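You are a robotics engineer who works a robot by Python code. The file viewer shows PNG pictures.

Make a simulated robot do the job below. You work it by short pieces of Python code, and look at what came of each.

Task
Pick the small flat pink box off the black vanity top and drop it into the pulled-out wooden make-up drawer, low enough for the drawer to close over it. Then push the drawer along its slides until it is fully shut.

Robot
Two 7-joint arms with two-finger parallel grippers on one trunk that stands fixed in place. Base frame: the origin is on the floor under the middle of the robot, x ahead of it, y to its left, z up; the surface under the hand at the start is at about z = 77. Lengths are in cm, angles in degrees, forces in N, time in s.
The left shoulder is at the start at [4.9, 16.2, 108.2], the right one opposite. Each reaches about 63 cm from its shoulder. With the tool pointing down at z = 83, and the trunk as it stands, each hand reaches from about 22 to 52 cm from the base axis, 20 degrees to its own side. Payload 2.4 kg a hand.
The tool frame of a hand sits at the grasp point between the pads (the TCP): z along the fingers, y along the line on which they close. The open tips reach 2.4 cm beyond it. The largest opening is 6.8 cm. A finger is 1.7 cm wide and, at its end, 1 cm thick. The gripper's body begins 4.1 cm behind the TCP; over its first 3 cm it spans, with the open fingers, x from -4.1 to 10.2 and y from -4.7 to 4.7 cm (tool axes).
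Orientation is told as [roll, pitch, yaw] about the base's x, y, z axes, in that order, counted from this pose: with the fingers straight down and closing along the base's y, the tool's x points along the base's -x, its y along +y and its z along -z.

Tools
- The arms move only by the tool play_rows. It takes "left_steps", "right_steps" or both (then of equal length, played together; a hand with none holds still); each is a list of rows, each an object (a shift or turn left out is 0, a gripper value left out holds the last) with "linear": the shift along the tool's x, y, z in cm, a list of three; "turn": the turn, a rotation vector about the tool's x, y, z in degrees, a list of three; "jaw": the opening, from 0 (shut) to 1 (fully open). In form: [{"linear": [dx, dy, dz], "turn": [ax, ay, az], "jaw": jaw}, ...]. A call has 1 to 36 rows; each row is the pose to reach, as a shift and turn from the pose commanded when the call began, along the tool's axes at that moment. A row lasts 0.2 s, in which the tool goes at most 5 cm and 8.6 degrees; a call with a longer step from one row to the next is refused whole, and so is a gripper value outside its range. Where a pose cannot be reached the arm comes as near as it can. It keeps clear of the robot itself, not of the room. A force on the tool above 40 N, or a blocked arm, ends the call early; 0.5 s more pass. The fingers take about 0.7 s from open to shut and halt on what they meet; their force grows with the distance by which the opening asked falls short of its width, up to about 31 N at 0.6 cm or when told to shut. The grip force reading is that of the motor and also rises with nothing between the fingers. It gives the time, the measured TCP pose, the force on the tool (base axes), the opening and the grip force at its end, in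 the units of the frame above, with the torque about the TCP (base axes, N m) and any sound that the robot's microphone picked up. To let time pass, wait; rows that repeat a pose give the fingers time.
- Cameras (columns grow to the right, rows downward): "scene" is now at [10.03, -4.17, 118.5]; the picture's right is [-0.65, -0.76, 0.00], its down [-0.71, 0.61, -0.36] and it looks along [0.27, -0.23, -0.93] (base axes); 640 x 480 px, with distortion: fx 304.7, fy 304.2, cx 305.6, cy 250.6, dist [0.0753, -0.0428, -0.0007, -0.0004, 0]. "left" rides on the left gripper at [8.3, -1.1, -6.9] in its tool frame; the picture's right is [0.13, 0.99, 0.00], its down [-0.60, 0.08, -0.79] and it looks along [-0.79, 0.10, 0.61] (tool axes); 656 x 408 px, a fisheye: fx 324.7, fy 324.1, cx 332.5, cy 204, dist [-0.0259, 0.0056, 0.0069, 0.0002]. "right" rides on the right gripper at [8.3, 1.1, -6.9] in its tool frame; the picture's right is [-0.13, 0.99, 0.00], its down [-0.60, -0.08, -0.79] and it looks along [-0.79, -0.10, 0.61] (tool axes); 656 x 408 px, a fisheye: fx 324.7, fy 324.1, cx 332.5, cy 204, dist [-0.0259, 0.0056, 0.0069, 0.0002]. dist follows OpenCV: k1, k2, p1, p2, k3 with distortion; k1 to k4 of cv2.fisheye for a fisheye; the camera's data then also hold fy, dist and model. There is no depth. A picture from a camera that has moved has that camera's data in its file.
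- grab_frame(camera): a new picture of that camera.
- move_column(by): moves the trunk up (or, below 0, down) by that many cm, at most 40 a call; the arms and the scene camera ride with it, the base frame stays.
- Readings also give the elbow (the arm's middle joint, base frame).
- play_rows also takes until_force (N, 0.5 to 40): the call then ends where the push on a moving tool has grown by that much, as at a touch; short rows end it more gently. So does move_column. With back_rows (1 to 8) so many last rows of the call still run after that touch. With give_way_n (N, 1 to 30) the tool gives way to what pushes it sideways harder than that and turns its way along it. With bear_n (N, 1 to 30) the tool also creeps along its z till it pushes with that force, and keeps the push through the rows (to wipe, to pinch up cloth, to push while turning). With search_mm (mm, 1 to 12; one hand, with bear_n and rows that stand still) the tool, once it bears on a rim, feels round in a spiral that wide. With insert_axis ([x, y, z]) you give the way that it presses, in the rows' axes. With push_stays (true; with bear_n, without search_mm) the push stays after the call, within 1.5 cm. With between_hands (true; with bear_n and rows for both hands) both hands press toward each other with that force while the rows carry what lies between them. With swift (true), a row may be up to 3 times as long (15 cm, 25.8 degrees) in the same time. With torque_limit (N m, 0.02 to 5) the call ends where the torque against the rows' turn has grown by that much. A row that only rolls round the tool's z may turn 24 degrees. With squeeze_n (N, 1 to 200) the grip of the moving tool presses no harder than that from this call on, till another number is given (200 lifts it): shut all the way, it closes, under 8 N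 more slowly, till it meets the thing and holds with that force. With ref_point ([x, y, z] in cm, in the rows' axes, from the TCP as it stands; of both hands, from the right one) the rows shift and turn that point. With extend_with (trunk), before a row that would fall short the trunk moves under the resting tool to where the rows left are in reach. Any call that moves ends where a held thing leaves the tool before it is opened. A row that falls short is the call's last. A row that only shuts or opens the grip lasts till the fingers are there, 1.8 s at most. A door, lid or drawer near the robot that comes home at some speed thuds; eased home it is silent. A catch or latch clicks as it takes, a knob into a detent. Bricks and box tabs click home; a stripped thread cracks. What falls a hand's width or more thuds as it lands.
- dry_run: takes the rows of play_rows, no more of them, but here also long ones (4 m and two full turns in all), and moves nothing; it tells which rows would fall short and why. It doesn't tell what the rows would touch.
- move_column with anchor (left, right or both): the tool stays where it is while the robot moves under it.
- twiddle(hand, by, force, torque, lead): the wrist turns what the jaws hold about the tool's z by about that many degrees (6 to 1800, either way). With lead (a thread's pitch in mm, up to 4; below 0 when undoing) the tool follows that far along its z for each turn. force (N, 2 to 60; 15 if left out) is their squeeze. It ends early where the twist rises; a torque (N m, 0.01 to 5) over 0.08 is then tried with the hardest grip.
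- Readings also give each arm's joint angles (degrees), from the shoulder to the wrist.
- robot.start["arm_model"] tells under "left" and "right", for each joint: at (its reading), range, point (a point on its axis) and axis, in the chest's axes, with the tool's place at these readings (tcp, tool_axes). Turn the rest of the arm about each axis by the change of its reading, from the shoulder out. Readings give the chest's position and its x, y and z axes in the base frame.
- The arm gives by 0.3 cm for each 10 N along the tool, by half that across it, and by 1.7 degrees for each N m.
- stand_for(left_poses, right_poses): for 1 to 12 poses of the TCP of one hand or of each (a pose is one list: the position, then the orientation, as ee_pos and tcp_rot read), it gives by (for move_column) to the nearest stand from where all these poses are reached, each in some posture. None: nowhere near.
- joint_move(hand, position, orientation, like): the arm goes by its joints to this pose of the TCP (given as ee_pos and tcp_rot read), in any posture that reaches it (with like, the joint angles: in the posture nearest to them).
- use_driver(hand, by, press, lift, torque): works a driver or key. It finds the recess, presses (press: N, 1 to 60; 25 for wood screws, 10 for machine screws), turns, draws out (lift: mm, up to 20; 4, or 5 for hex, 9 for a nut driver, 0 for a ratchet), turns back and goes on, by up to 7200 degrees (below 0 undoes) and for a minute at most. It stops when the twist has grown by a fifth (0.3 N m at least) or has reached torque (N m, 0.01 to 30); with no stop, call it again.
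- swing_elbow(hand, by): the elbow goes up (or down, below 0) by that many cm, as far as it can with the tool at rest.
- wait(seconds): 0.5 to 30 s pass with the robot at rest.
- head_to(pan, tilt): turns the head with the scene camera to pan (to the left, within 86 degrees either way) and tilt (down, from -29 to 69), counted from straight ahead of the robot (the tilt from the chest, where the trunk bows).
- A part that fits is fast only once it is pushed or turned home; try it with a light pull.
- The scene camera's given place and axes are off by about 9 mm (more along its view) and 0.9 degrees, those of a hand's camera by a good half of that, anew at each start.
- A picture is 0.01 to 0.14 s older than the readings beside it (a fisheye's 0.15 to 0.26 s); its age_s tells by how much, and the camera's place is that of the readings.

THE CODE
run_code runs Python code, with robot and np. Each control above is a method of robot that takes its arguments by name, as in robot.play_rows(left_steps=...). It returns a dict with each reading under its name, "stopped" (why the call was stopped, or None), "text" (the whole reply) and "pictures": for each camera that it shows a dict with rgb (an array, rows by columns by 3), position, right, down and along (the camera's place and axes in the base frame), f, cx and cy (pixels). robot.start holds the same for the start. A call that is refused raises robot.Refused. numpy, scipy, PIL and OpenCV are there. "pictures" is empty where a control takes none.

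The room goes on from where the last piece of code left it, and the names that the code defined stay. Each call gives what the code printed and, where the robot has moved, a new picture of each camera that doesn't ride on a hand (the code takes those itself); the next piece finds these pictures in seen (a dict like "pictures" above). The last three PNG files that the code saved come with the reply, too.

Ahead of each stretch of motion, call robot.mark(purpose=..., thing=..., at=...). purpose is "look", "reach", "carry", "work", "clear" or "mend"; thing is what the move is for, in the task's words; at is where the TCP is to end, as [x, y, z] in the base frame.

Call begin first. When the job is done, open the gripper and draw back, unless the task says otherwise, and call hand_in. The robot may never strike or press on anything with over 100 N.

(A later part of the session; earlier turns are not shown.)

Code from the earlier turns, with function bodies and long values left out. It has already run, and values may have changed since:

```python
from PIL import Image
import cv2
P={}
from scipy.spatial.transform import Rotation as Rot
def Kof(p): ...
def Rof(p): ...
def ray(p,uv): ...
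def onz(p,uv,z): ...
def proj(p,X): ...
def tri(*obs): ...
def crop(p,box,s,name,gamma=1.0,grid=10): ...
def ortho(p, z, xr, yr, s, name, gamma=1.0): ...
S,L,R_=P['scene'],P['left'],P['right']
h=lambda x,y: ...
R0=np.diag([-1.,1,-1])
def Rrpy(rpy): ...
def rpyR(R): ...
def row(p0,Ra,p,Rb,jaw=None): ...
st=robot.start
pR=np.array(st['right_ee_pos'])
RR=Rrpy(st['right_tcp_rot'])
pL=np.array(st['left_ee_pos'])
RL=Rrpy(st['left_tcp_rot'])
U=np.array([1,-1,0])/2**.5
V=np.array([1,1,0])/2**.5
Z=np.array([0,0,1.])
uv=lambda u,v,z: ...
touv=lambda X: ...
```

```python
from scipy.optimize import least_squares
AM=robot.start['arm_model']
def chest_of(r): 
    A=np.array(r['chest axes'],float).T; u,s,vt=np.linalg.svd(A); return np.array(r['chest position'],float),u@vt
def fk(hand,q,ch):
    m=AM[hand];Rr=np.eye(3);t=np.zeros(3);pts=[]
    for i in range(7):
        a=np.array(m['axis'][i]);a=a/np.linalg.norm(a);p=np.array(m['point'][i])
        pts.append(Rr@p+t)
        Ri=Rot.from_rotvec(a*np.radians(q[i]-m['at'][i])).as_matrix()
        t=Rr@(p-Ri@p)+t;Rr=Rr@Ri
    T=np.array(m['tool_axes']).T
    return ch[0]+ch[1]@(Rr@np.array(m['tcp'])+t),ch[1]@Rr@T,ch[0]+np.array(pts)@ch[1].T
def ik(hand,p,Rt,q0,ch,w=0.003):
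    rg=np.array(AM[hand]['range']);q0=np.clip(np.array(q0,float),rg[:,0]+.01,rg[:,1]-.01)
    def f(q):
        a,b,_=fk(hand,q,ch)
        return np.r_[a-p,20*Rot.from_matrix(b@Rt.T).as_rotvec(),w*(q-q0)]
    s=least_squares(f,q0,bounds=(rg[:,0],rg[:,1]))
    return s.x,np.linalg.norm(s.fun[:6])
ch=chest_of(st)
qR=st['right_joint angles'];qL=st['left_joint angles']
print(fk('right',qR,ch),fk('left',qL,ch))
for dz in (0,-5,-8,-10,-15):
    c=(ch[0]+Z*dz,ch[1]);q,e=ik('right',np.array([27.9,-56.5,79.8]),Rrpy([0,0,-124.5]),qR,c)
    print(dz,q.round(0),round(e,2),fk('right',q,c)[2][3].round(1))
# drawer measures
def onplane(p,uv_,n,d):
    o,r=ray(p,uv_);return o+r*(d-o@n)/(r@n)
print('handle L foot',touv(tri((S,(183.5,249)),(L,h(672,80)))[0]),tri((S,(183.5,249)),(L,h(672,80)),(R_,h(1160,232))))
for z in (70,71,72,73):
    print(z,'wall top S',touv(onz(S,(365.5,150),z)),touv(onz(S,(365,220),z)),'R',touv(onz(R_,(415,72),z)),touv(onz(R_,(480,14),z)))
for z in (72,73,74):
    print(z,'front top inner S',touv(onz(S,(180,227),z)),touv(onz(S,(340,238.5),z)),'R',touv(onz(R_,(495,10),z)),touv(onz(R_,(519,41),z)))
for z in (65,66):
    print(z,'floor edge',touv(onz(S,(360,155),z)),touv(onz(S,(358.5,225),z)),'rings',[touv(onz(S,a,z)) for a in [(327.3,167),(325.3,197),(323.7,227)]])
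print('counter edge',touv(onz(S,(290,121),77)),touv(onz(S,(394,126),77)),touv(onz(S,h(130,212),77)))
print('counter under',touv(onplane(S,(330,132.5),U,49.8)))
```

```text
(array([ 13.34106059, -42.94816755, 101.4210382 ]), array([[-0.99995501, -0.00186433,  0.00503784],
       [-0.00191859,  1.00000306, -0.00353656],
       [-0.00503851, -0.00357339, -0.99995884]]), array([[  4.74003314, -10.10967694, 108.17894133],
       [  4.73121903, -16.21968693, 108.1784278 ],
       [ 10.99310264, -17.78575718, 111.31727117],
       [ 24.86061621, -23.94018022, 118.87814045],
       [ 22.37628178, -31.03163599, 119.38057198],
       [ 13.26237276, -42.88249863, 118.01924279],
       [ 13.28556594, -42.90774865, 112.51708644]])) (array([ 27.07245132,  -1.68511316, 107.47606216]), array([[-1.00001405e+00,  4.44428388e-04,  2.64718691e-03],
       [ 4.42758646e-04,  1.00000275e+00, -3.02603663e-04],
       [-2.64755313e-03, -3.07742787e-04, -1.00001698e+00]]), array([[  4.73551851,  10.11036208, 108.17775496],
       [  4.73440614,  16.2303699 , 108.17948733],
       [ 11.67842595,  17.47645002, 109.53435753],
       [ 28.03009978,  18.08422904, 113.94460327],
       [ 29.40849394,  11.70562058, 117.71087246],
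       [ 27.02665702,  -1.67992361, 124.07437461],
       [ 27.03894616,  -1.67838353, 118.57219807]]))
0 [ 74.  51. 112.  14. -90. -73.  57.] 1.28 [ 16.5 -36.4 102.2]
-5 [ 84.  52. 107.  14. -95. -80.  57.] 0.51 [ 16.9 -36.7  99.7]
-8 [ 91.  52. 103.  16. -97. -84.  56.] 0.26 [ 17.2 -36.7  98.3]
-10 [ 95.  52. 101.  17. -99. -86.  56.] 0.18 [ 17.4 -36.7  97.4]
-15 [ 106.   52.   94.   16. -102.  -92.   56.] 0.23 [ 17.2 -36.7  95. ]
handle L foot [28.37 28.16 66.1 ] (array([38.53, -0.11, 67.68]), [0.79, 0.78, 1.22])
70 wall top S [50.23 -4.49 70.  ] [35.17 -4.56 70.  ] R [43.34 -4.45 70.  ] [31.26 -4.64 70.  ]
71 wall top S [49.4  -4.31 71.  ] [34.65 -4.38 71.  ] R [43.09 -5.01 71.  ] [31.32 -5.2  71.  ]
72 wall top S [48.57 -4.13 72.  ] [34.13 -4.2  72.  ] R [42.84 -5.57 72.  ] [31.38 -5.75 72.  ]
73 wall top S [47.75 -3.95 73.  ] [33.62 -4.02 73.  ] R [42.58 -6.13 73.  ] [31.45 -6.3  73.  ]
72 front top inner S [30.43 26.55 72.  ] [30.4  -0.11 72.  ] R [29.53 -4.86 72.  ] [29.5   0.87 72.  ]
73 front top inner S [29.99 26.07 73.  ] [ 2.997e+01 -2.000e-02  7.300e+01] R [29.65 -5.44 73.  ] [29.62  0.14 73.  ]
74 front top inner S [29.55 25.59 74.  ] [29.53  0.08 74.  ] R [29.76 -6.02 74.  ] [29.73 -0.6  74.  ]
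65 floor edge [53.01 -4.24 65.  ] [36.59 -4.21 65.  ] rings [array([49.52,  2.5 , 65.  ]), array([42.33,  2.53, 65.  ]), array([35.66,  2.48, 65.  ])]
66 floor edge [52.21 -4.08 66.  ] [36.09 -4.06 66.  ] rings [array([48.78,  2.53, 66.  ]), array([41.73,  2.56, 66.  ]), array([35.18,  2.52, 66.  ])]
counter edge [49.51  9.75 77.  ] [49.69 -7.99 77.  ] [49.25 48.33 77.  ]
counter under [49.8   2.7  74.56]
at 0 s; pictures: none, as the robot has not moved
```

```python
np.set_printoptions(suppress=True,precision=2)
f=lambda p,o:list(map(float,p))+list(map(float,o))
for a in (30,40,50):
    ps=[f(uv(u,21,68),[0,-a,-45]) for u in (21,34,47)]
    print(a,'left',robot.stand_for(left_poses=ps)['text'],'right',robot.stand_for(right_poses=ps)['text'])
    for dz in (-10,-15):
        c=(ch[0]+Z*dz,ch[1])
        for hand,q in (('left',qL),('right',[74,51,112,60,-90,-73,0])):
            out=[]
            for p in ps:
                q,e=ik(hand,np.array(p[:3]),Rrpy(p[3:]),q,c);out.append((q.round(0).tolist(),round(float(e),1)))
            print('  ',dz,hand,out)
for o in ([0,0,-124.5],[0,-8,-124.5],[0,-15,-124.5]):
    print(o,Rrpy(o)[:,2],robot.stand_for(right_poses=[f([27.9,-56.5,79.8],o)])['text'])
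print(robot.dry_run(left_steps=[row(pL,RL,uv(u,21,68),Rrpy([0,-40,-45])) for u in (21,34,47)])['text'])
for z in (61,62,63,64):print(z,touv(onz(S,(378,158.5),z)),touv(onz(S,(300,262.5),z)))
```

```text
30 left by: None right by: -10.0
   -10 left [([73.0, 33.0, -108.0, 122.0, 29.0, -60.0, 62.0], 0.0), ([75.0, 8.0, -101.0, 83.0, 48.0, -52.0, 45.0], 0.0), ([72.0, -23.0, -90.0, 24.0, 67.0, -40.0, 7.0], 3.3)]
   -10 right [([69.0, -23.0, 140.0, 2.0, -164.0, -77.0, 78.0], 15.9), ([71.0, -23.0, 122.0, 2.0, -164.0, -74.0, 84.0], 9.0), ([76.0, -7.0, 127.0, 2.0, -159.0, -59.0, 66.0], 4.3)]
   -15 left [([78.0, 35.0, -102.0, 130.0, 38.0, -67.0, 60.0], 0.0), ([80.0, 10.0, -95.0, 91.0, 53.0, -59.0, 45.0], 0.0), ([80.0, -23.0, -90.0, 27.0, 72.0, -46.0, 8.0], 2.2)]
   -15 right [([119.0, -23.0, 147.0, 135.0, -54.0, -69.0, -82.0], 21.9), ([79.0, -23.0, 128.0, 2.0, -164.0, -83.0, 79.0], 10.4), ([83.0, -7.0, 132.0, 2.0, -160.0, -68.0, 62.0], 5.6)]
40 left by: None right by: -10.0
   -10 left [([68.0, 37.0, -108.0, 124.0, 12.0, -55.0, 67.0], 0.0), ([74.0, 12.0, -103.0, 89.0, 32.0, -45.0, 57.0], 0.0), ([70.0, -23.0, -90.0, 23.0, 64.0, -30.0, 8.0], 1.9)]
   -10 right [([100.0, -23.0, 147.0, 121.0, -35.0, -70.0, -90.0], 23.1), ([89.0, -23.0, 147.0, 40.0, -164.0, -44.0, 62.0], 12.4), ([99.0, -23.0, 147.0, 68.0, -164.0, -10.0, 55.0], 2.9)]
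   -15 left [([74.0, 39.0, -103.0, 133.0, 22.0, -62.0, 65.0], 0.0), ([78.0, 15.0, -98.0, 97.0, 39.0, -52.0, 54.0], 0.0), ([77.0, -23.0, -89.0, 26.0, 68.0, -37.0, 9.0], 0.5)]
   -15 right [([116.0, -23.0, 147.0, 144.0, -40.0, -80.0, -100.0], 23.2), ([76.0, -23.0, 119.0, 2.0, -164.0, -79.0, 84.0], 11.1), ([80.0, -11.0, 120.0, 2.0, -163.0, -65.0, 73.0], 6.4)]
50 left by: None right by: None
   -10 left [([61.0, 41.0, -107.0, 124.0, -6.0, -50.0, 74.0], 0.0), ([70.0, 15.0, -104.0, 92.0, 13.0, -40.0, 69.0], 0.0), ([67.0, -23.0, -89.0, 21.0, 61.0, -19.0, 8.0], 0.9)]
   -10 right [([94.0, -23.0, 147.0, 126.0, -19.0, -84.0, -105.0], 24.5), ([62.0, -23.0, 147.0, 2.0, -39.0, 69.0, -74.0], 9.5), ([69.0, -12.0, 147.0, 2.0, -33.0, 56.0, -85.0], 5.0)]
   -15 left [([68.0, 43.0, -104.0, 134.0, 4.0, -56.0, 69.0], 0.0), ([75.0, 18.0, -99.0, 101.0, 21.0, -47.0, 64.0], 0.0), ([74.0, -16.0, -91.0, 38.0, 54.0, -28.0, 24.0], 0.0)]
   -15 right [([109.0, -23.0, 147.0, 144.0, -28.0, -89.0, -108.0], 24.4), ([72.0, -23.0, 105.0, 2.0, -164.0, -76.0, 93.0], 11.7), ([75.0, -14.0, 104.0, 2.0, -164.0, -63.0, 87.0], 6.7)]
[0, 0, -124.5] [ 0.  0. -1.] by: None
[0, -8, -124.5] [-0.08 -0.11 -0.99] by: None
[0, -15, -124.5] [-0.15 -0.21 -0.97] by: -20.0
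left hand would fall short: row 3 (row 3: the arm is stretched; short by 7.4 cm and 0.0 degrees; the last pose is in reach with the trunk moved by -20.0 cm; with extend_with the robot looks for a place from which the rows are in reach)
61 [55.55 -8.92 61.  ] [29.41  6.64 61.  ]
62 [54.75 -8.7  62.  ] [29.08  6.6  62.  ]
63 [53.96 -8.47 63.  ] [28.74  6.55 63.  ]
64 [53.17 -8.24 64.  ] [28.4   6.51 64.  ]
at 0 s; pictures: scene
```

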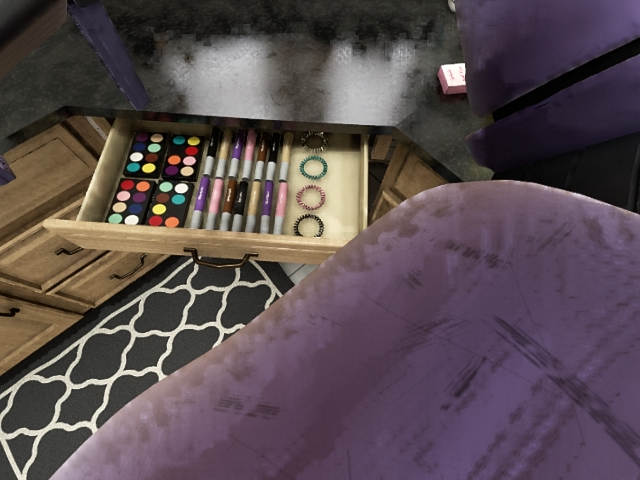

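```python
def Rlean(yaw,a,azim=-45):
    ax=np.array([np.sin(np.radians(azim)),-np.cos(np.radians(azim)),0])
    return Rot.from_rotvec(ax*np.radians(a)).as_matrix()@Rrpy([0,0,yaw])
print(Rlean(-45,40)[:,2])
rng=np.random.default_rng(0)
def sols(hand,p,Rt,c,n=12):
    rg=np.array(AM[hand]['range']);out=[]
    for i in range(n):
        q,e=ik(hand,p,Rt,rng.uniform(rg[:,0],rg[:,1]),c,w=0.001)
        if e<0.1: out.append((round(float(np.min(np.minimum(q-rg[:,0],rg[:,1]-q)))),q.round(0).tolist(),fk(hand,q,c)[2][3].round(0).tolist()))
    return sorted(out,reverse=True)
c=(ch[0]-Z*10,ch[1])
qd,e=ik('right',uv(41,0,69),Rrpy([0,0,-45]),[95,52,101,60,-99,-86,56],c);print('drop',qd,e,fk('right',qd,c)[2][3])
for yaw in (-45,-90,-135):
  for a in (20,35):
    q=qd;print(yaw,a)
    for p,Rt in [(uv(36,5,80),Rlean((yaw-45)/2,a/3)),(uv(23,15,78),Rlean(yaw,a*.8)),(uv(21,21,69),Rlean(yaw,a)),(uv(34,21,69),Rlean(yaw,a)),(uv(47,21,69),Rlean(yaw,a))]:
        q,e=ik('right',p,Rt,q,c);print('   ',q.round(0),round(e,1),fk('right',q,c)[2][3].round(0))
for s in sols('right',uv(21,21,68),Rlean(-45,35),c,25)[:6]:print(s)
```

```text
[ 0.45 -0.45 -0.77]
drop [ 92.29 -23.   116.36 111.77 -74.81 -65.81 -47.98] 0.00842957383429722 [27.52 -9.03 95.27]
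-45 20
    [ 142.  -23.  147.  131. -102.  -37.  -38.] 1.3 [ 22.  -8. 113.]
    [137. -23. 147. 144. -75. -58. -69.] 15.3 [ 23.  -8. 111.]
    [  72.  -23.  147.    2. -163.  -82.   74.] 14.6 [24. -8. 87.]
    [  75.  -20.  136.    2. -164.  -78.   74.] 8.9 [ 26. -10.  88.]
    [  79.   -3.  141.    2. -159.  -65.   55.] 3.6 [ 27. -16.  89.]
-45 35
    [143. -23. 147. 134. -93. -35. -47.] 2.1 [ 22.  -8. 113.]
    [135. -23. 147. 144. -65. -58. -78.] 17.0 [ 24.  -8. 110.]
    [105. -23. 147. 121. -45. -66. -81.] 22.5 [27. -8. 99.]
    [  71.  -23.  118.    2. -164.  -74.   86.] 9.5 [25. -9. 87.]
    [  76.   -9.  122.    2. -160.  -59.   71.] 5.0 [ 27. -15.  88.]
-90 20
    [ 142.  -23.  147.  131. -102.  -37.  -16.] 1.3 [ 22.  -8. 113.]
    [137. -23. 147. 144. -75. -58. -24.] 15.3 [ 23.  -8. 111.]
    [  72.  -23.  147.    2. -163.  -82.  119.] 14.6 [24. -8. 87.]
    [  75.  -20.  136.    2. -164.  -78.  119.] 8.9 [ 26. -10.  88.]
    [  79.   -3.  141.    2. -159.  -65.  100.] 3.6 [ 27. -16.  89.]
-90 35
    [143. -23. 147. 134. -93. -35. -25.] 2.1 [ 22.  -8. 113.]
    [135. -23. 147. 144. -65. -58. -33.] 17.0 [ 24.  -8. 110.]
    [105. -23. 147. 121. -45. -66. -36.] 22.5 [27. -8. 99.]
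    [  71.  -23.  118.    2. -164.  -74.  131.] 9.5 [25. -9. 87.]
    [  76.   -9.  122.    2. -160.  -59.  116.] 5.0 [ 27. -15.  88.]
-135 20
    [ 142.  -23.  147.  131. -102.  -37.    7.] 1.3 [ 22.  -8. 113.]
    [137. -23. 147. 144. -75. -58.  21.] 15.3 [ 23.  -8. 111.]
    [  72.  -23.  147.    2. -163.  -82.  164.] 14.6 [24. -8. 87.]
    [  75.  -20.  136.    2. -164.  -78.  164.] 8.9 [ 26. -10.  88.]
    [  79.   -3.  141.    2. -159.  -65.  145.] 3.6 [ 27. -16.  89.]
-135 35
    [143. -23. 147. 134. -93. -35.  -3.] 2.1 [ 22.  -8. 113.]
    [135. -23. 147. 144. -65. -58.  12.] 17.0 [ 24.  -8. 110.]
    [105. -23. 147. 121. -45. -66.   9.] 22.5 [27. -8. 99.]
    [ 70. -23.   0.   2. -45. -77. 172.] 9.6 [26. -7. 91.]
    [ 74.  -8.   3.   2. -42. -61. 161.] 5.0 [ 28. -13.  92.]
(18, [87.0, -5.0, -122.0, 100.0, -120.0, 94.0, -20.0], [28.0, -12.0, 93.0])
(15, [81.0, -2.0, -116.0, 100.0, -126.0, 100.0, -24.0], [27.0, -13.0, 91.0])
(7, [10.0, -14.0, -46.0, 100.0, -45.0, -108.0, 76.0], [8.0, -8.0, 76.0])
(5, [12.0, -12.0, -48.0, 100.0, -42.0, -110.0, 79.0], [9.0, -9.0, 76.0])
(0, [107.0, -23.0, -142.0, 100.0, 81.0, -67.0, 169.0], [26.0, -5.0, 100.0])
(0, [107.0, -23.0, -142.0, 100.0, -99.0, 67.0, -11.0], [26.0, -5.0, 100.0])
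at 0 s; pictures: none, as the robot has not moved
```

```python
for a in (20,30,40,50,60,70,80):
    print(a,[ (u,robot.stand_for(left_poses=[f(uv(u,22,68),[0,-a,-45])])['by']) for u in (21,23,30,40,45,47,49)])
for z in (79.8,85,90,95,100):
    print(z,[(k,robot.stand_for(right_poses=[f([27.9-k*.5,-56.5+k*.87,z],[0,0,-124.5])])['by']) for k in (0,1,2,3,4,6)])
print('scan x')
for z in (40,50,60,70,80,90):
    print(z,[(x,robot.stand_for(left_poses=[f([x,16,z],[0,0,0])])['by']) for x in (44,46,48,50,52,54,56,60)])
```

```text
20 [(21, 0.0), (23, 0.0), (30, -10.0), (40, -20.0), (45, None), (47, None), (49, None)]
30 [(21, 0.0), (23, 0.0), (30, -10.0), (40, -20.0), (45, -20.0), (47, None), (49, None)]
40 [(21, 0.0), (23, 0.0), (30, -10.0), (40, -20.0), (45, -20.0), (47, -20.0), (49, None)]
50 [(21, 0.0), (23, 0.0), (30, -10.0), (40, -20.0), (45, -20.0), (47, -20.0), (49, -20.0)]
60 [(21, 0.0), (23, 0.0), (30, -10.0), (40, -20.0), (45, -20.0), (47, -20.0), (49, -20.0)]
70 [(21, -10.0), (23, -10.0), (30, -10.0), (40, -20.0), (45, -20.0), (47, -20.0), (49, -20.0)]
80 [(21, -10.0), (23, -10.0), (30, -10.0), (40, -20.0), (45, -20.0), (47, -20.0), (49, -20.0)]
79.8 [(0, None), (1, None), (2, -10.0), (3, -10.0), (4, -10.0), (6, -10.0)]
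85 [(0, None), (1, None), (2, -10.0), (3, -10.0), (4, -10.0), (6, -10.0)]
90 [(0, None), (1, None), (2, None), (3, 0.0), (4, 0.0), (6, 0.0)]
95 [(0, None), (1, None), (2, None), (3, 0.0), (4, 0.0), (6, 0.0)]
100 [(0, None), (1, None), (2, None), (3, None), (4, 0.0), (6, 0.0)]
scan x
40 [(44, None), (46, None), (48, None), (50, None), (52, None), (54, None), (56, None), (60, None)]
50 [(44, -20.0), (46, -20.0), (48, None), (50, None), (52, None), (54, None), (56, None), (60, None)]
60 [(44, -20.0), (46, -20.0), (48, -20.0), (50, -20.0), (52, None), (54, None), (56, None), (60, None)]
70 [(44, -20.0), (46, -20.0), (48, -20.0), (50, -20.0), (52, -20.0), (54, None), (56, None), (60, None)]
80 [(44, -20.0), (46, -20.0), (48, -20.0), (50, -20.0), (52, None), (54, None), (56, None), (60, None)]
90 [(44, -10.0), (46, -10.0), (48, -10.0), (50, None), (52, None), (54, None), (56, None), (60, None)]
at 0 s; pictures: scene
```

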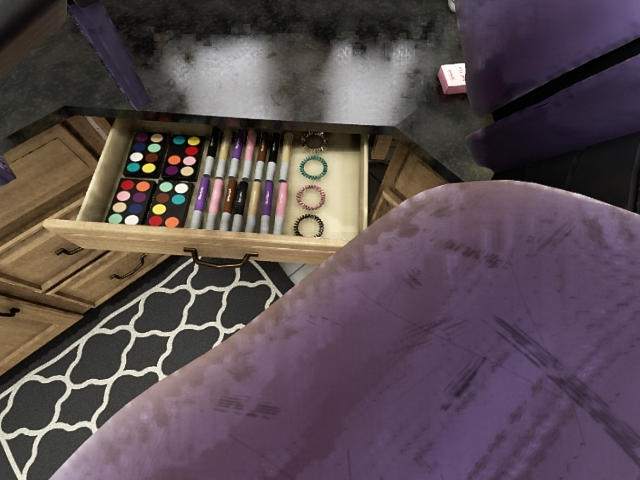

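```python
for a in (40,45,50,55,60,70):
    ps=[f(uv(u,22,68),[0,-a,-45]) for u in (21,34,47)]
    print(a,robot.stand_for(left_poses=ps)['by'],robot.stand_for(left_poses=ps,right_poses=[f(uv(41,0,69),[0,0,-45]),f(uv(41,0,84),[0,0,-45]),f([27,-54.8,80],[0,0,-124.5])])['by'])
for dz in (-10,-15,-20):
    c=(ch[0]+Z*dz,ch[1]);q=[95,52,101,17,-99,-86,56];print(dz)
    for p,yaw in [([27,-54,84],-120),([28,-45,84],-90),([28,-36,84],-60),(uv(41,0,82),-45),(uv(41,0,75),-45),(uv(41,0,69),-45)]:
        q,e=ik('right',np.array(p),Rrpy([0,0,yaw]),q,c);print('   ',q.round(0),round(e,1),fk('right',q,c)[2][3].round(0))
```

```text
40 None None
45 None None
50 None None
55 None None
60 None None
70 None None
-10
    [ 106.   35.   94.   50. -102.  -88.   35.] 0.0 [ 22. -32. 101.]
    [ 109.   10.   96.   87. -103.  -83.   -5.] 0.0 [ 27. -23. 103.]
    [ 113.  -11.  100.  110. -103.  -79.  -36.] 0.0 [ 28. -14. 104.]
    [ 124.  -23.  118.  121. -105.  -64.  -43.] 0.0 [ 26.  -9. 108.]
    [114. -19. 125. 118. -92. -57. -48.] 0.0 [ 27. -10. 104.]
    [104. -16. 131. 112. -82. -52. -51.] 0.0 [ 28. -12. 100.]
-15
    [ 113.   36.   87.   45. -105.  -94.   37.] 0.0 [ 22. -33.  98.]
    [ 115.   10.   90.   84. -108.  -89.   -3.] 0.0 [ 27. -23. 100.]
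    [ 118.  -12.   94.  108. -110.  -85.  -34.] 0.0 [ 27. -14. 102.]
    [ 135.  -23.  118.  119. -118.  -66.  -36.] 0.0 [ 23.  -9. 107.]
    [ 126.  -19.  126.  120. -105.  -56.  -43.] 0.0 [ 26. -10. 103.]
    [117. -15. 132. 117. -93. -50. -49.] 0.0 [ 27. -12. 100.]
-20
    [ 122.   40.   82.   33. -108. -101.   43.] 0.0 [ 20. -34.  96.]
    [ 121.   10.   86.   78. -114.  -94.   -0.] 0.0 [ 26. -23.  98.]
    [ 125.  -12.   90.  102. -118.  -90.  -30.] 0.0 [ 26. -14. 100.]
    [ 144.  -23.  117.  115. -129.  -71.  -29.] 0.0 [ 21.  -9. 104.]
    [ 137.  -20.  124.  120. -118.  -59.  -35.] 0.0 [ 23. -10. 102.]
    [ 129.  -15.  131.  120. -107.  -50.  -42.] 0.0 [ 26. -12.  99.]
at 0 s; pictures: scene
```

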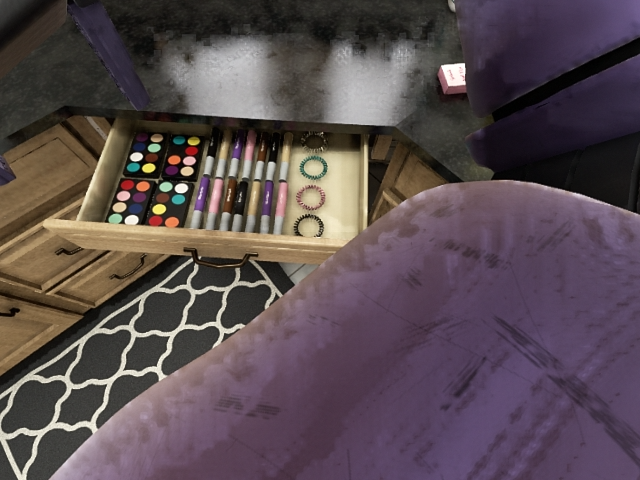

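```python
robot.mark(purpose='reach',thing='small flat pink box',at=[13.9,-43.0,86.2])
r=robot.move_column(by=-15);print(r['text'])
def snap(c,name=None,s=2,gamma=1.0):
    p=robot.grab_frame(camera=c)['pictures'][c]
    if name:
        im=Image.fromarray(((p['rgb']/255.)**gamma*255).astype(np.uint8)); im.resize((im.width*s,im.height*s),Image.LANCZOS).save(name)
    return p
R1=snap('right','a.png');L1=snap('left','b.png');S1=snap('scene')
```

```text
time_s: 2.3
left_ee_pos: [27.58, -1.96, 92.4]
left_tcp_rot: [0.1, -0.1, 0.0]
left_wrist_force: [0.1, -0.2, -0.1]
left_ft_torque: [0.0, -0.02, 0.02]
left_opening: 6.79
left_gripper_force: 0.0
left_joint angles: [115.0, 9.5, -61.4, 109.3, 112.6, -113.9, 107.6]
left_elbow: [30.88, 17.86, 99.15]
right_ee_pos: [13.84, -43.15, 86.35]
right_tcp_rot: [0.0, 0.0, 0.1]
right_wrist_force: [0.7, -0.7, 0.0]
right_ft_torque: [-0.01, 0.0, 0.01]
right_opening: 6.8
right_gripper_force: 0.1
right_joint angles: [125.0, 17.9, 72.7, 115.6, -112.7, -90.0, -136.7]
right_elbow: [27.62, -26.07, 101.99]
trunk travel left (down, up): [-14.7, 70.3]
chest position: [6.13, -0.07, 93.53]
chest axes: [[0.9724, 0.0005, -0.2331], [0.0, 1.0, 0.0019], [0.2331, -0.0019, 0.9724]]
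head pan, tilt: [-40.7, 68.8]
at 2 s; pictures: scene, a.png, b.png
```

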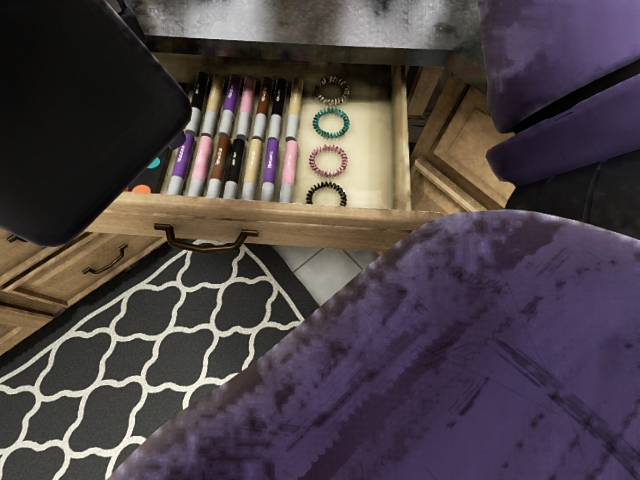

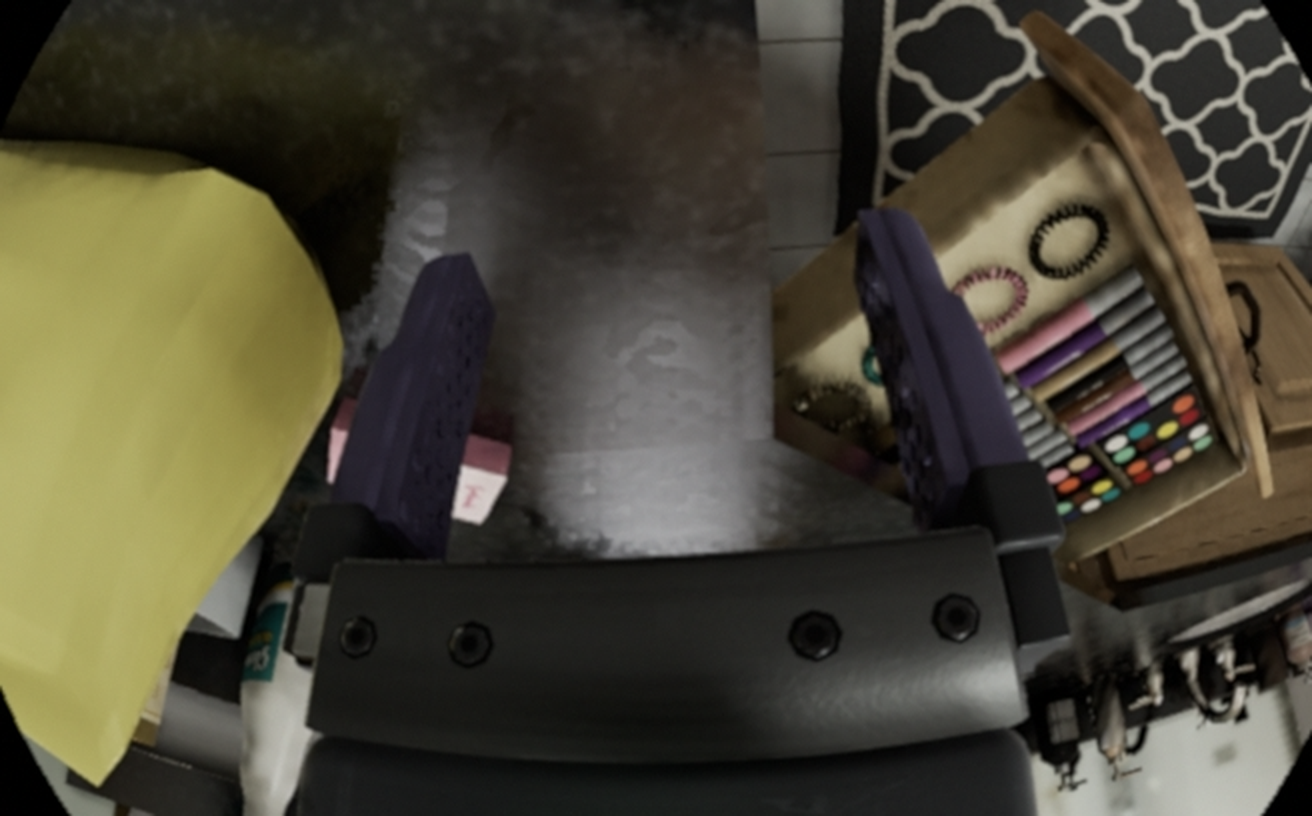

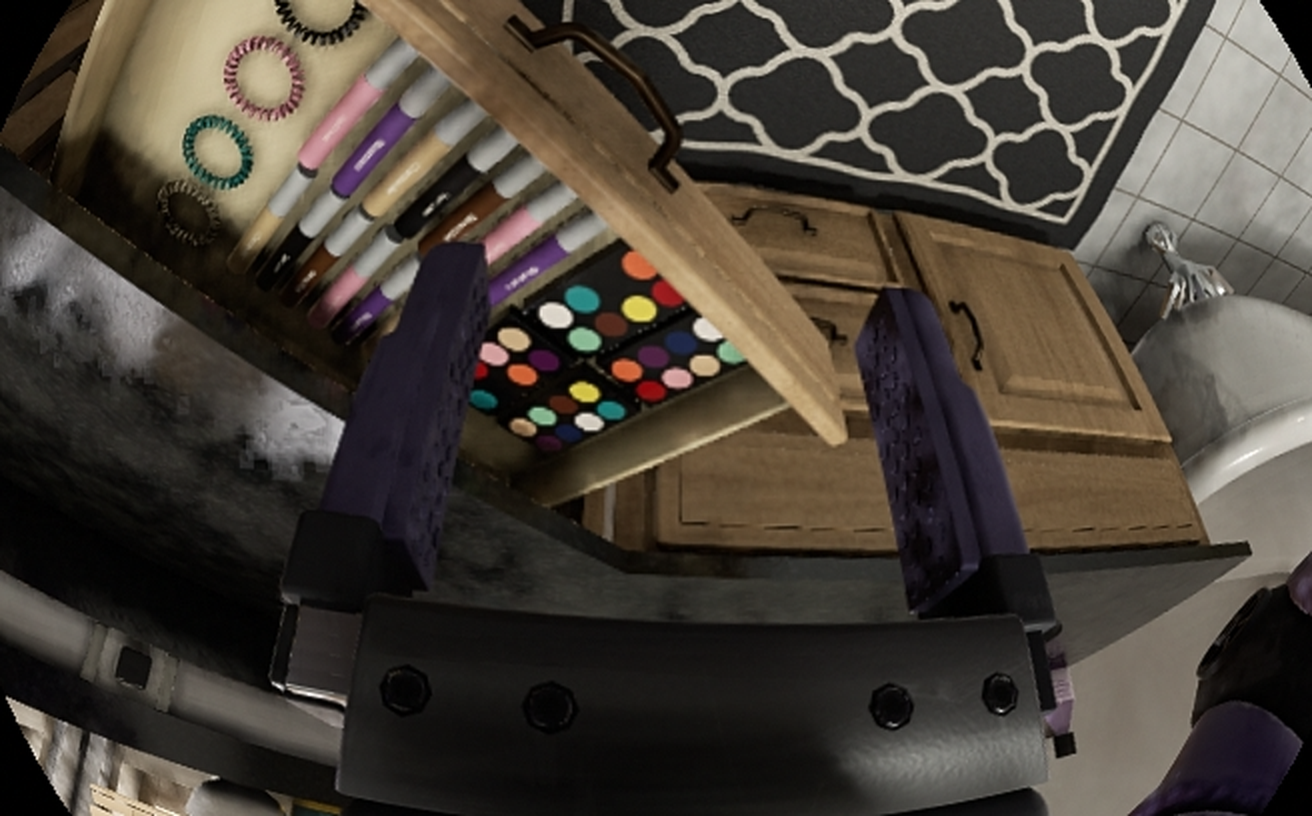

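```python
print('yellow peak',tri((R_,h(252,330)),(R1,h(100,785))))
print('yellow near',tri((R_,h(453,105)),(R1,h(342,345))),tri((R_,h(445,160)),(R1,h(337,392))),tri((R_,h(425,18)),(R1,h(268,193))),tri((R_,h(400,2)),(R1,h(212,168))))
print('yellow mid',tri((R_,h(318,272)),(R1,h(186,628))),tri((R_,h(380,228)),(R1,h(268,520))))
print('box',tri((R_,(261,155.8)),(R1,h(481,523))),tri((R_,(274,127.3)),(R1,h(507,476))),tri((R_,(275.3,118.5)),(R1,h(511,446))),tri((R_,(209.7,106)),(R1,h(331,427))))
print('handle',[touv(tri((S,a),(S1,b),(L1,h(*c)))[0]) for a,b,c in [((183.5,249),(153.5,226),(675,187)),((257.5,254),(258.5,233),(510,22)),((218,266),(203,249),(627,68))]])
ortho(R1,77,(-5,50),(-85,-25),14,'a.png',0.7)
ortho(R1,80,(-5,50),(-85,-25),14,'b.png',0.7)
ortho(R_,80,(-5,50),(-85,-25),14,'c.png',0.7)
```

```text
yellow peak (array([ 16.71, -57.41,  94.8 ]), [0.02, 0.02])
yellow near (array([ 16.57, -53.02,  81.32]), [0.19, 0.19]) (array([ 19.55, -54.91,  80.61]), [0.09, 0.09]) (array([ 12.29, -53.96,  79.36]), [0.08, 0.08]) (array([ 10.81, -54.58,  80.14]), [0.27, 0.27])
yellow mid (array([ 18.76, -57.85,  89.57]), [0.13, 0.13]) (array([ 20.15, -57.02,  85.11]), [0.15, 0.15])
box (array([ 32.19, -54.62,  78.87]), [0.04, 0.04]) (array([ 27.96, -51.76,  78.88]), [0.01, 0.01]) (array([ 27.77, -51.73,  77.43]), [0.01, 0.01]) (array([ 23.43, -58.28,  78.96]), [0.01, 0.01])
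handle [array([26.81, 25.9 , 70.85]), array([30.21, 15.16, 62.27]), array([25.19, 20.39, 68.28])]
at 2 s; pictures: a.png, b.png, c.png
```

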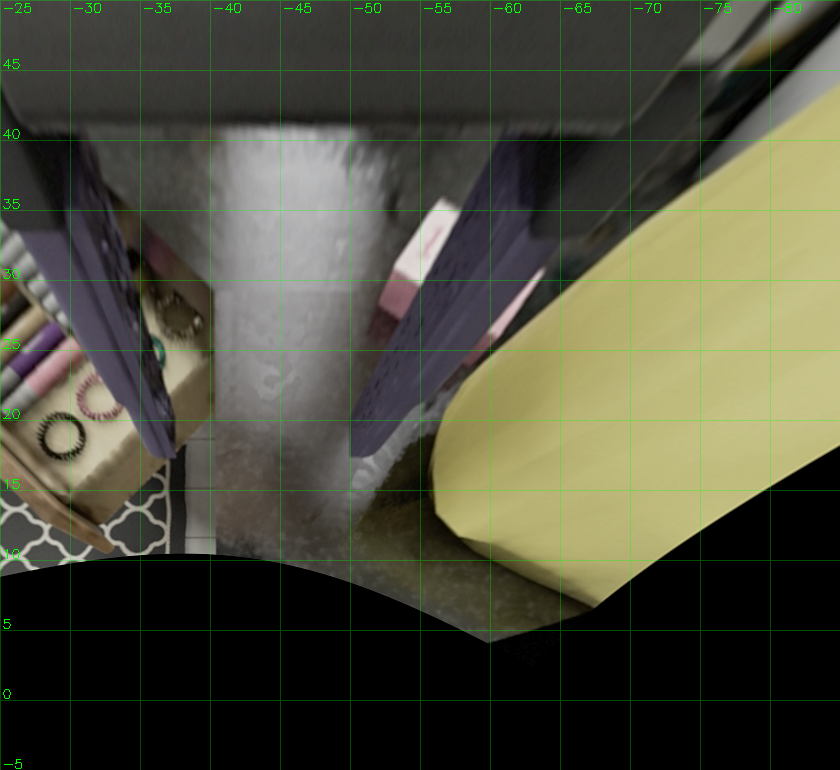

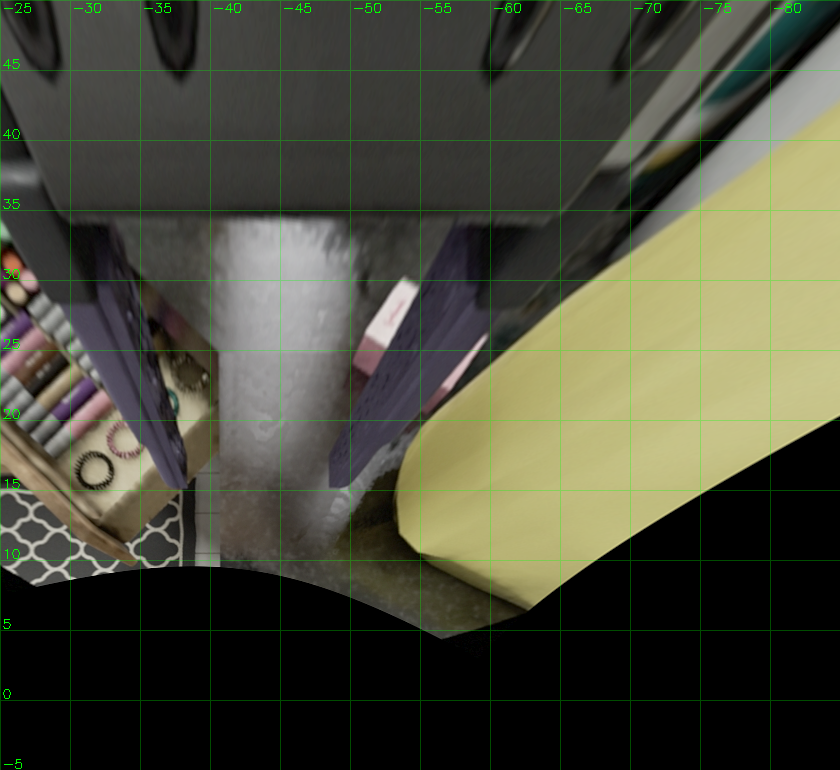

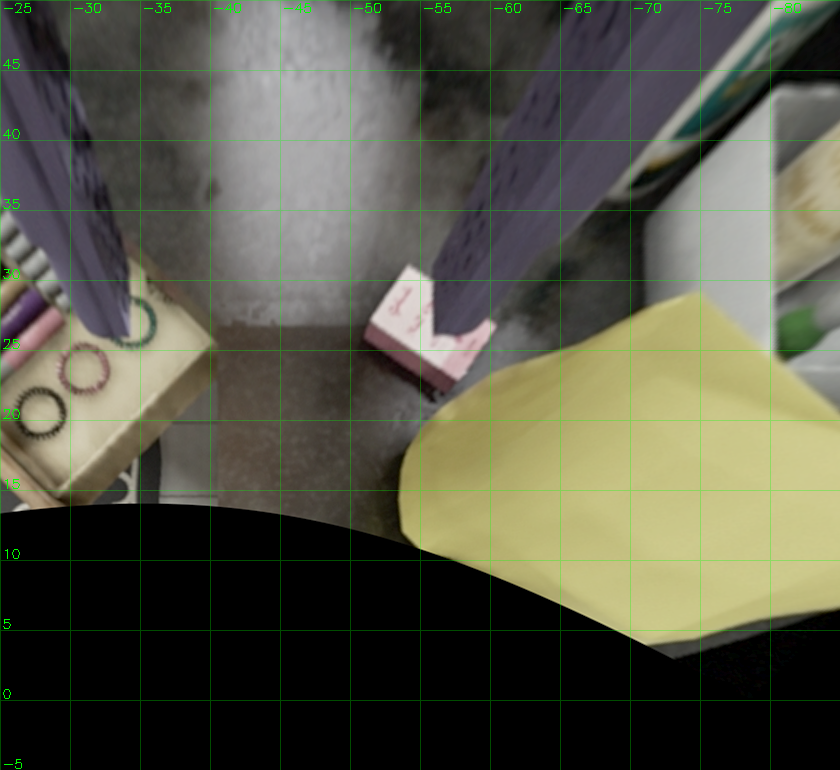

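```python
from scipy.special import comb
def prof(n,ramp=0.25):
    t=np.linspace(0,1,2001);v=np.minimum(1,np.minimum(t,1-t)/ramp);v=np.sin(v*np.pi/2);s=np.cumsum(v);s=(s-s[0])/(s[-1]-s[0])
    return np.interp(np.arange(1,n+1)/n,t,s)
def bez(pts,s):
    pts=np.array(pts,float);k=len(pts)-1
    return sum(comb(k,i)*s**i*(1-s)**(k-i)*pts[i] for i in range(k+1))
def pose(r,hand): return np.array(r[hand+'_ee_pos'],float),Rrpy(r[hand+'_tcp_rot'])
def path(r,hand,pts,Rb,n,jaw=None,rot=(0,1),ramp=0.25):
    p0,Ra=pose(r,hand);rv=Rot.from_matrix(Rb@Ra.T).as_rotvec();rows=[]
    for s in prof(n,ramp):
        k=np.clip((s-rot[0])/(rot[1]-rot[0]),0,1)
        rows.append(row(p0,Ra,bez([p0]+list(pts),s),Rot.from_rotvec(rv*k).as_matrix()@Ra,jaw))
    return rows
def steps(rows):
    l=np.array([[0,0,0]]+[x['linear'] for x in rows]);t=Rot.from_rotvec(np.radians([[0,0,0]]+[x['turn'] for x in rows]))
    return np.linalg.norm(np.diff(l,axis=0),axis=1).max(),np.degrees((t[:-1].inv()*t[1:]).magnitude().max())
rows=path(r,'right',[[27,-43.5,86.5],[29.8,-53.6,85.5]],Rrpy([0,0,-124.5]),19)
print(steps(rows));d=robot.dry_run(right_steps=rows);print(d['text'])
if 'every row' in d['text']:
    robot.mark(purpose='reach',thing='small flat pink box',at=[29.8,-53.6,85.5])
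    r=robot.play_rows(right_steps=rows);print(r['text'])
    R2=snap('right','a.png')
```

```text
(np.float64(1.4680592631089528), np.float64(8.01400000000002))
every row is in reach
time_s: 7.2
left_ee_pos: [27.62, -1.98, 92.42]
left_tcp_rot: [0.1, 0.0, 0.0]
left_wrist_force: [0.2, -0.4, -0.7]
left_ft_torque: [0.01, -0.01, -0.01]
left_opening: 6.79
left_gripper_force: 0.0
left_joint angles: [115.2, 9.5, -61.2, 109.3, 112.9, -114.0, 107.7]
left_elbow: [30.81, 17.67, 98.83]
right_ee_pos: [29.89, -53.54, 85.52]
right_tcp_rot: [-0.2, 0.2, -124.6]
right_wrist_force: [-0.7, -0.7, 0.3]
right_ft_torque: [-0.03, 0.02, 0.0]
right_opening: 6.8
right_gripper_force: 0.1
right_joint angles: [116.5, 34.7, 76.3, 49.8, -94.3, -101.6, 38.3]
right_elbow: [24.94, -31.9, 97.75]
right joints allow a turn about the tool's z of: [130.0, -210.0]
trunk travel left (down, up): [-14.7, 70.3]
chest position: [6.21, -0.14, 93.47]
chest axes: [[0.9719, 0.0006, -0.2353], [0.0, 1.0, 0.0025], [0.2353, -0.0025, 0.9719]]
head pan, tilt: [-40.7, 68.8]
at 7 s; pictures: scene, a.png
```

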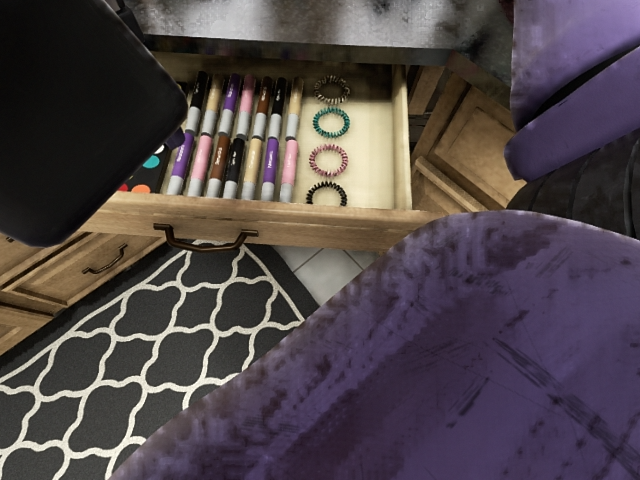

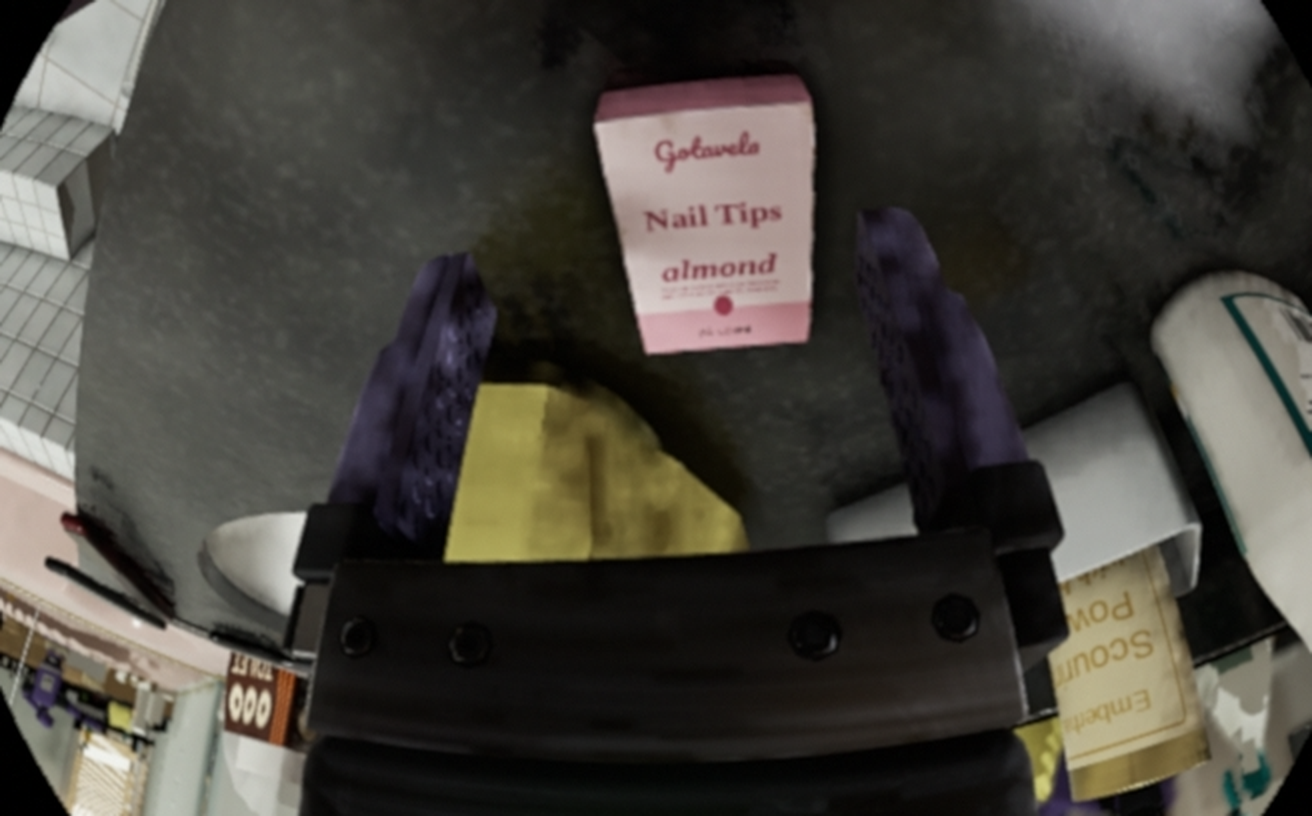

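```python
print(R2['position'],[onz(R2,h(*a),78.9) for a in [(813,102),(595,123),(646,354),(808,341)]])
pt,Rt=pose(r,'right')
print('tips predicted',proj(R2,[pt+Rt@np.array([x,y,2.4]) for y in(-3.4,3.4) for x in(.85,-.85)])*2)
crop(R2,(280,25,430,190),7,'a.png',0.8)
crop(R2,(150,90,540,290),3,'b.png',0.6,20)
crop(R1,(155,190,275,275),9,'c.png',0.8)
```

```text
[ 35.33 -47.2   92.41] [array([ 33.61, -53.97,  78.9 ]), array([ 29.51, -51.16,  78.9 ]), array([ 24.95, -57.7 ,  78.9 ]), array([ 29.07, -60.53,  78.9 ])]
tips predicted [[496.17 278.09]
 [521.04 337.98]
 [856.   242.91]
 [849.84 308.56]]
at 7 s; pictures: a.png, b.png, c.png
```

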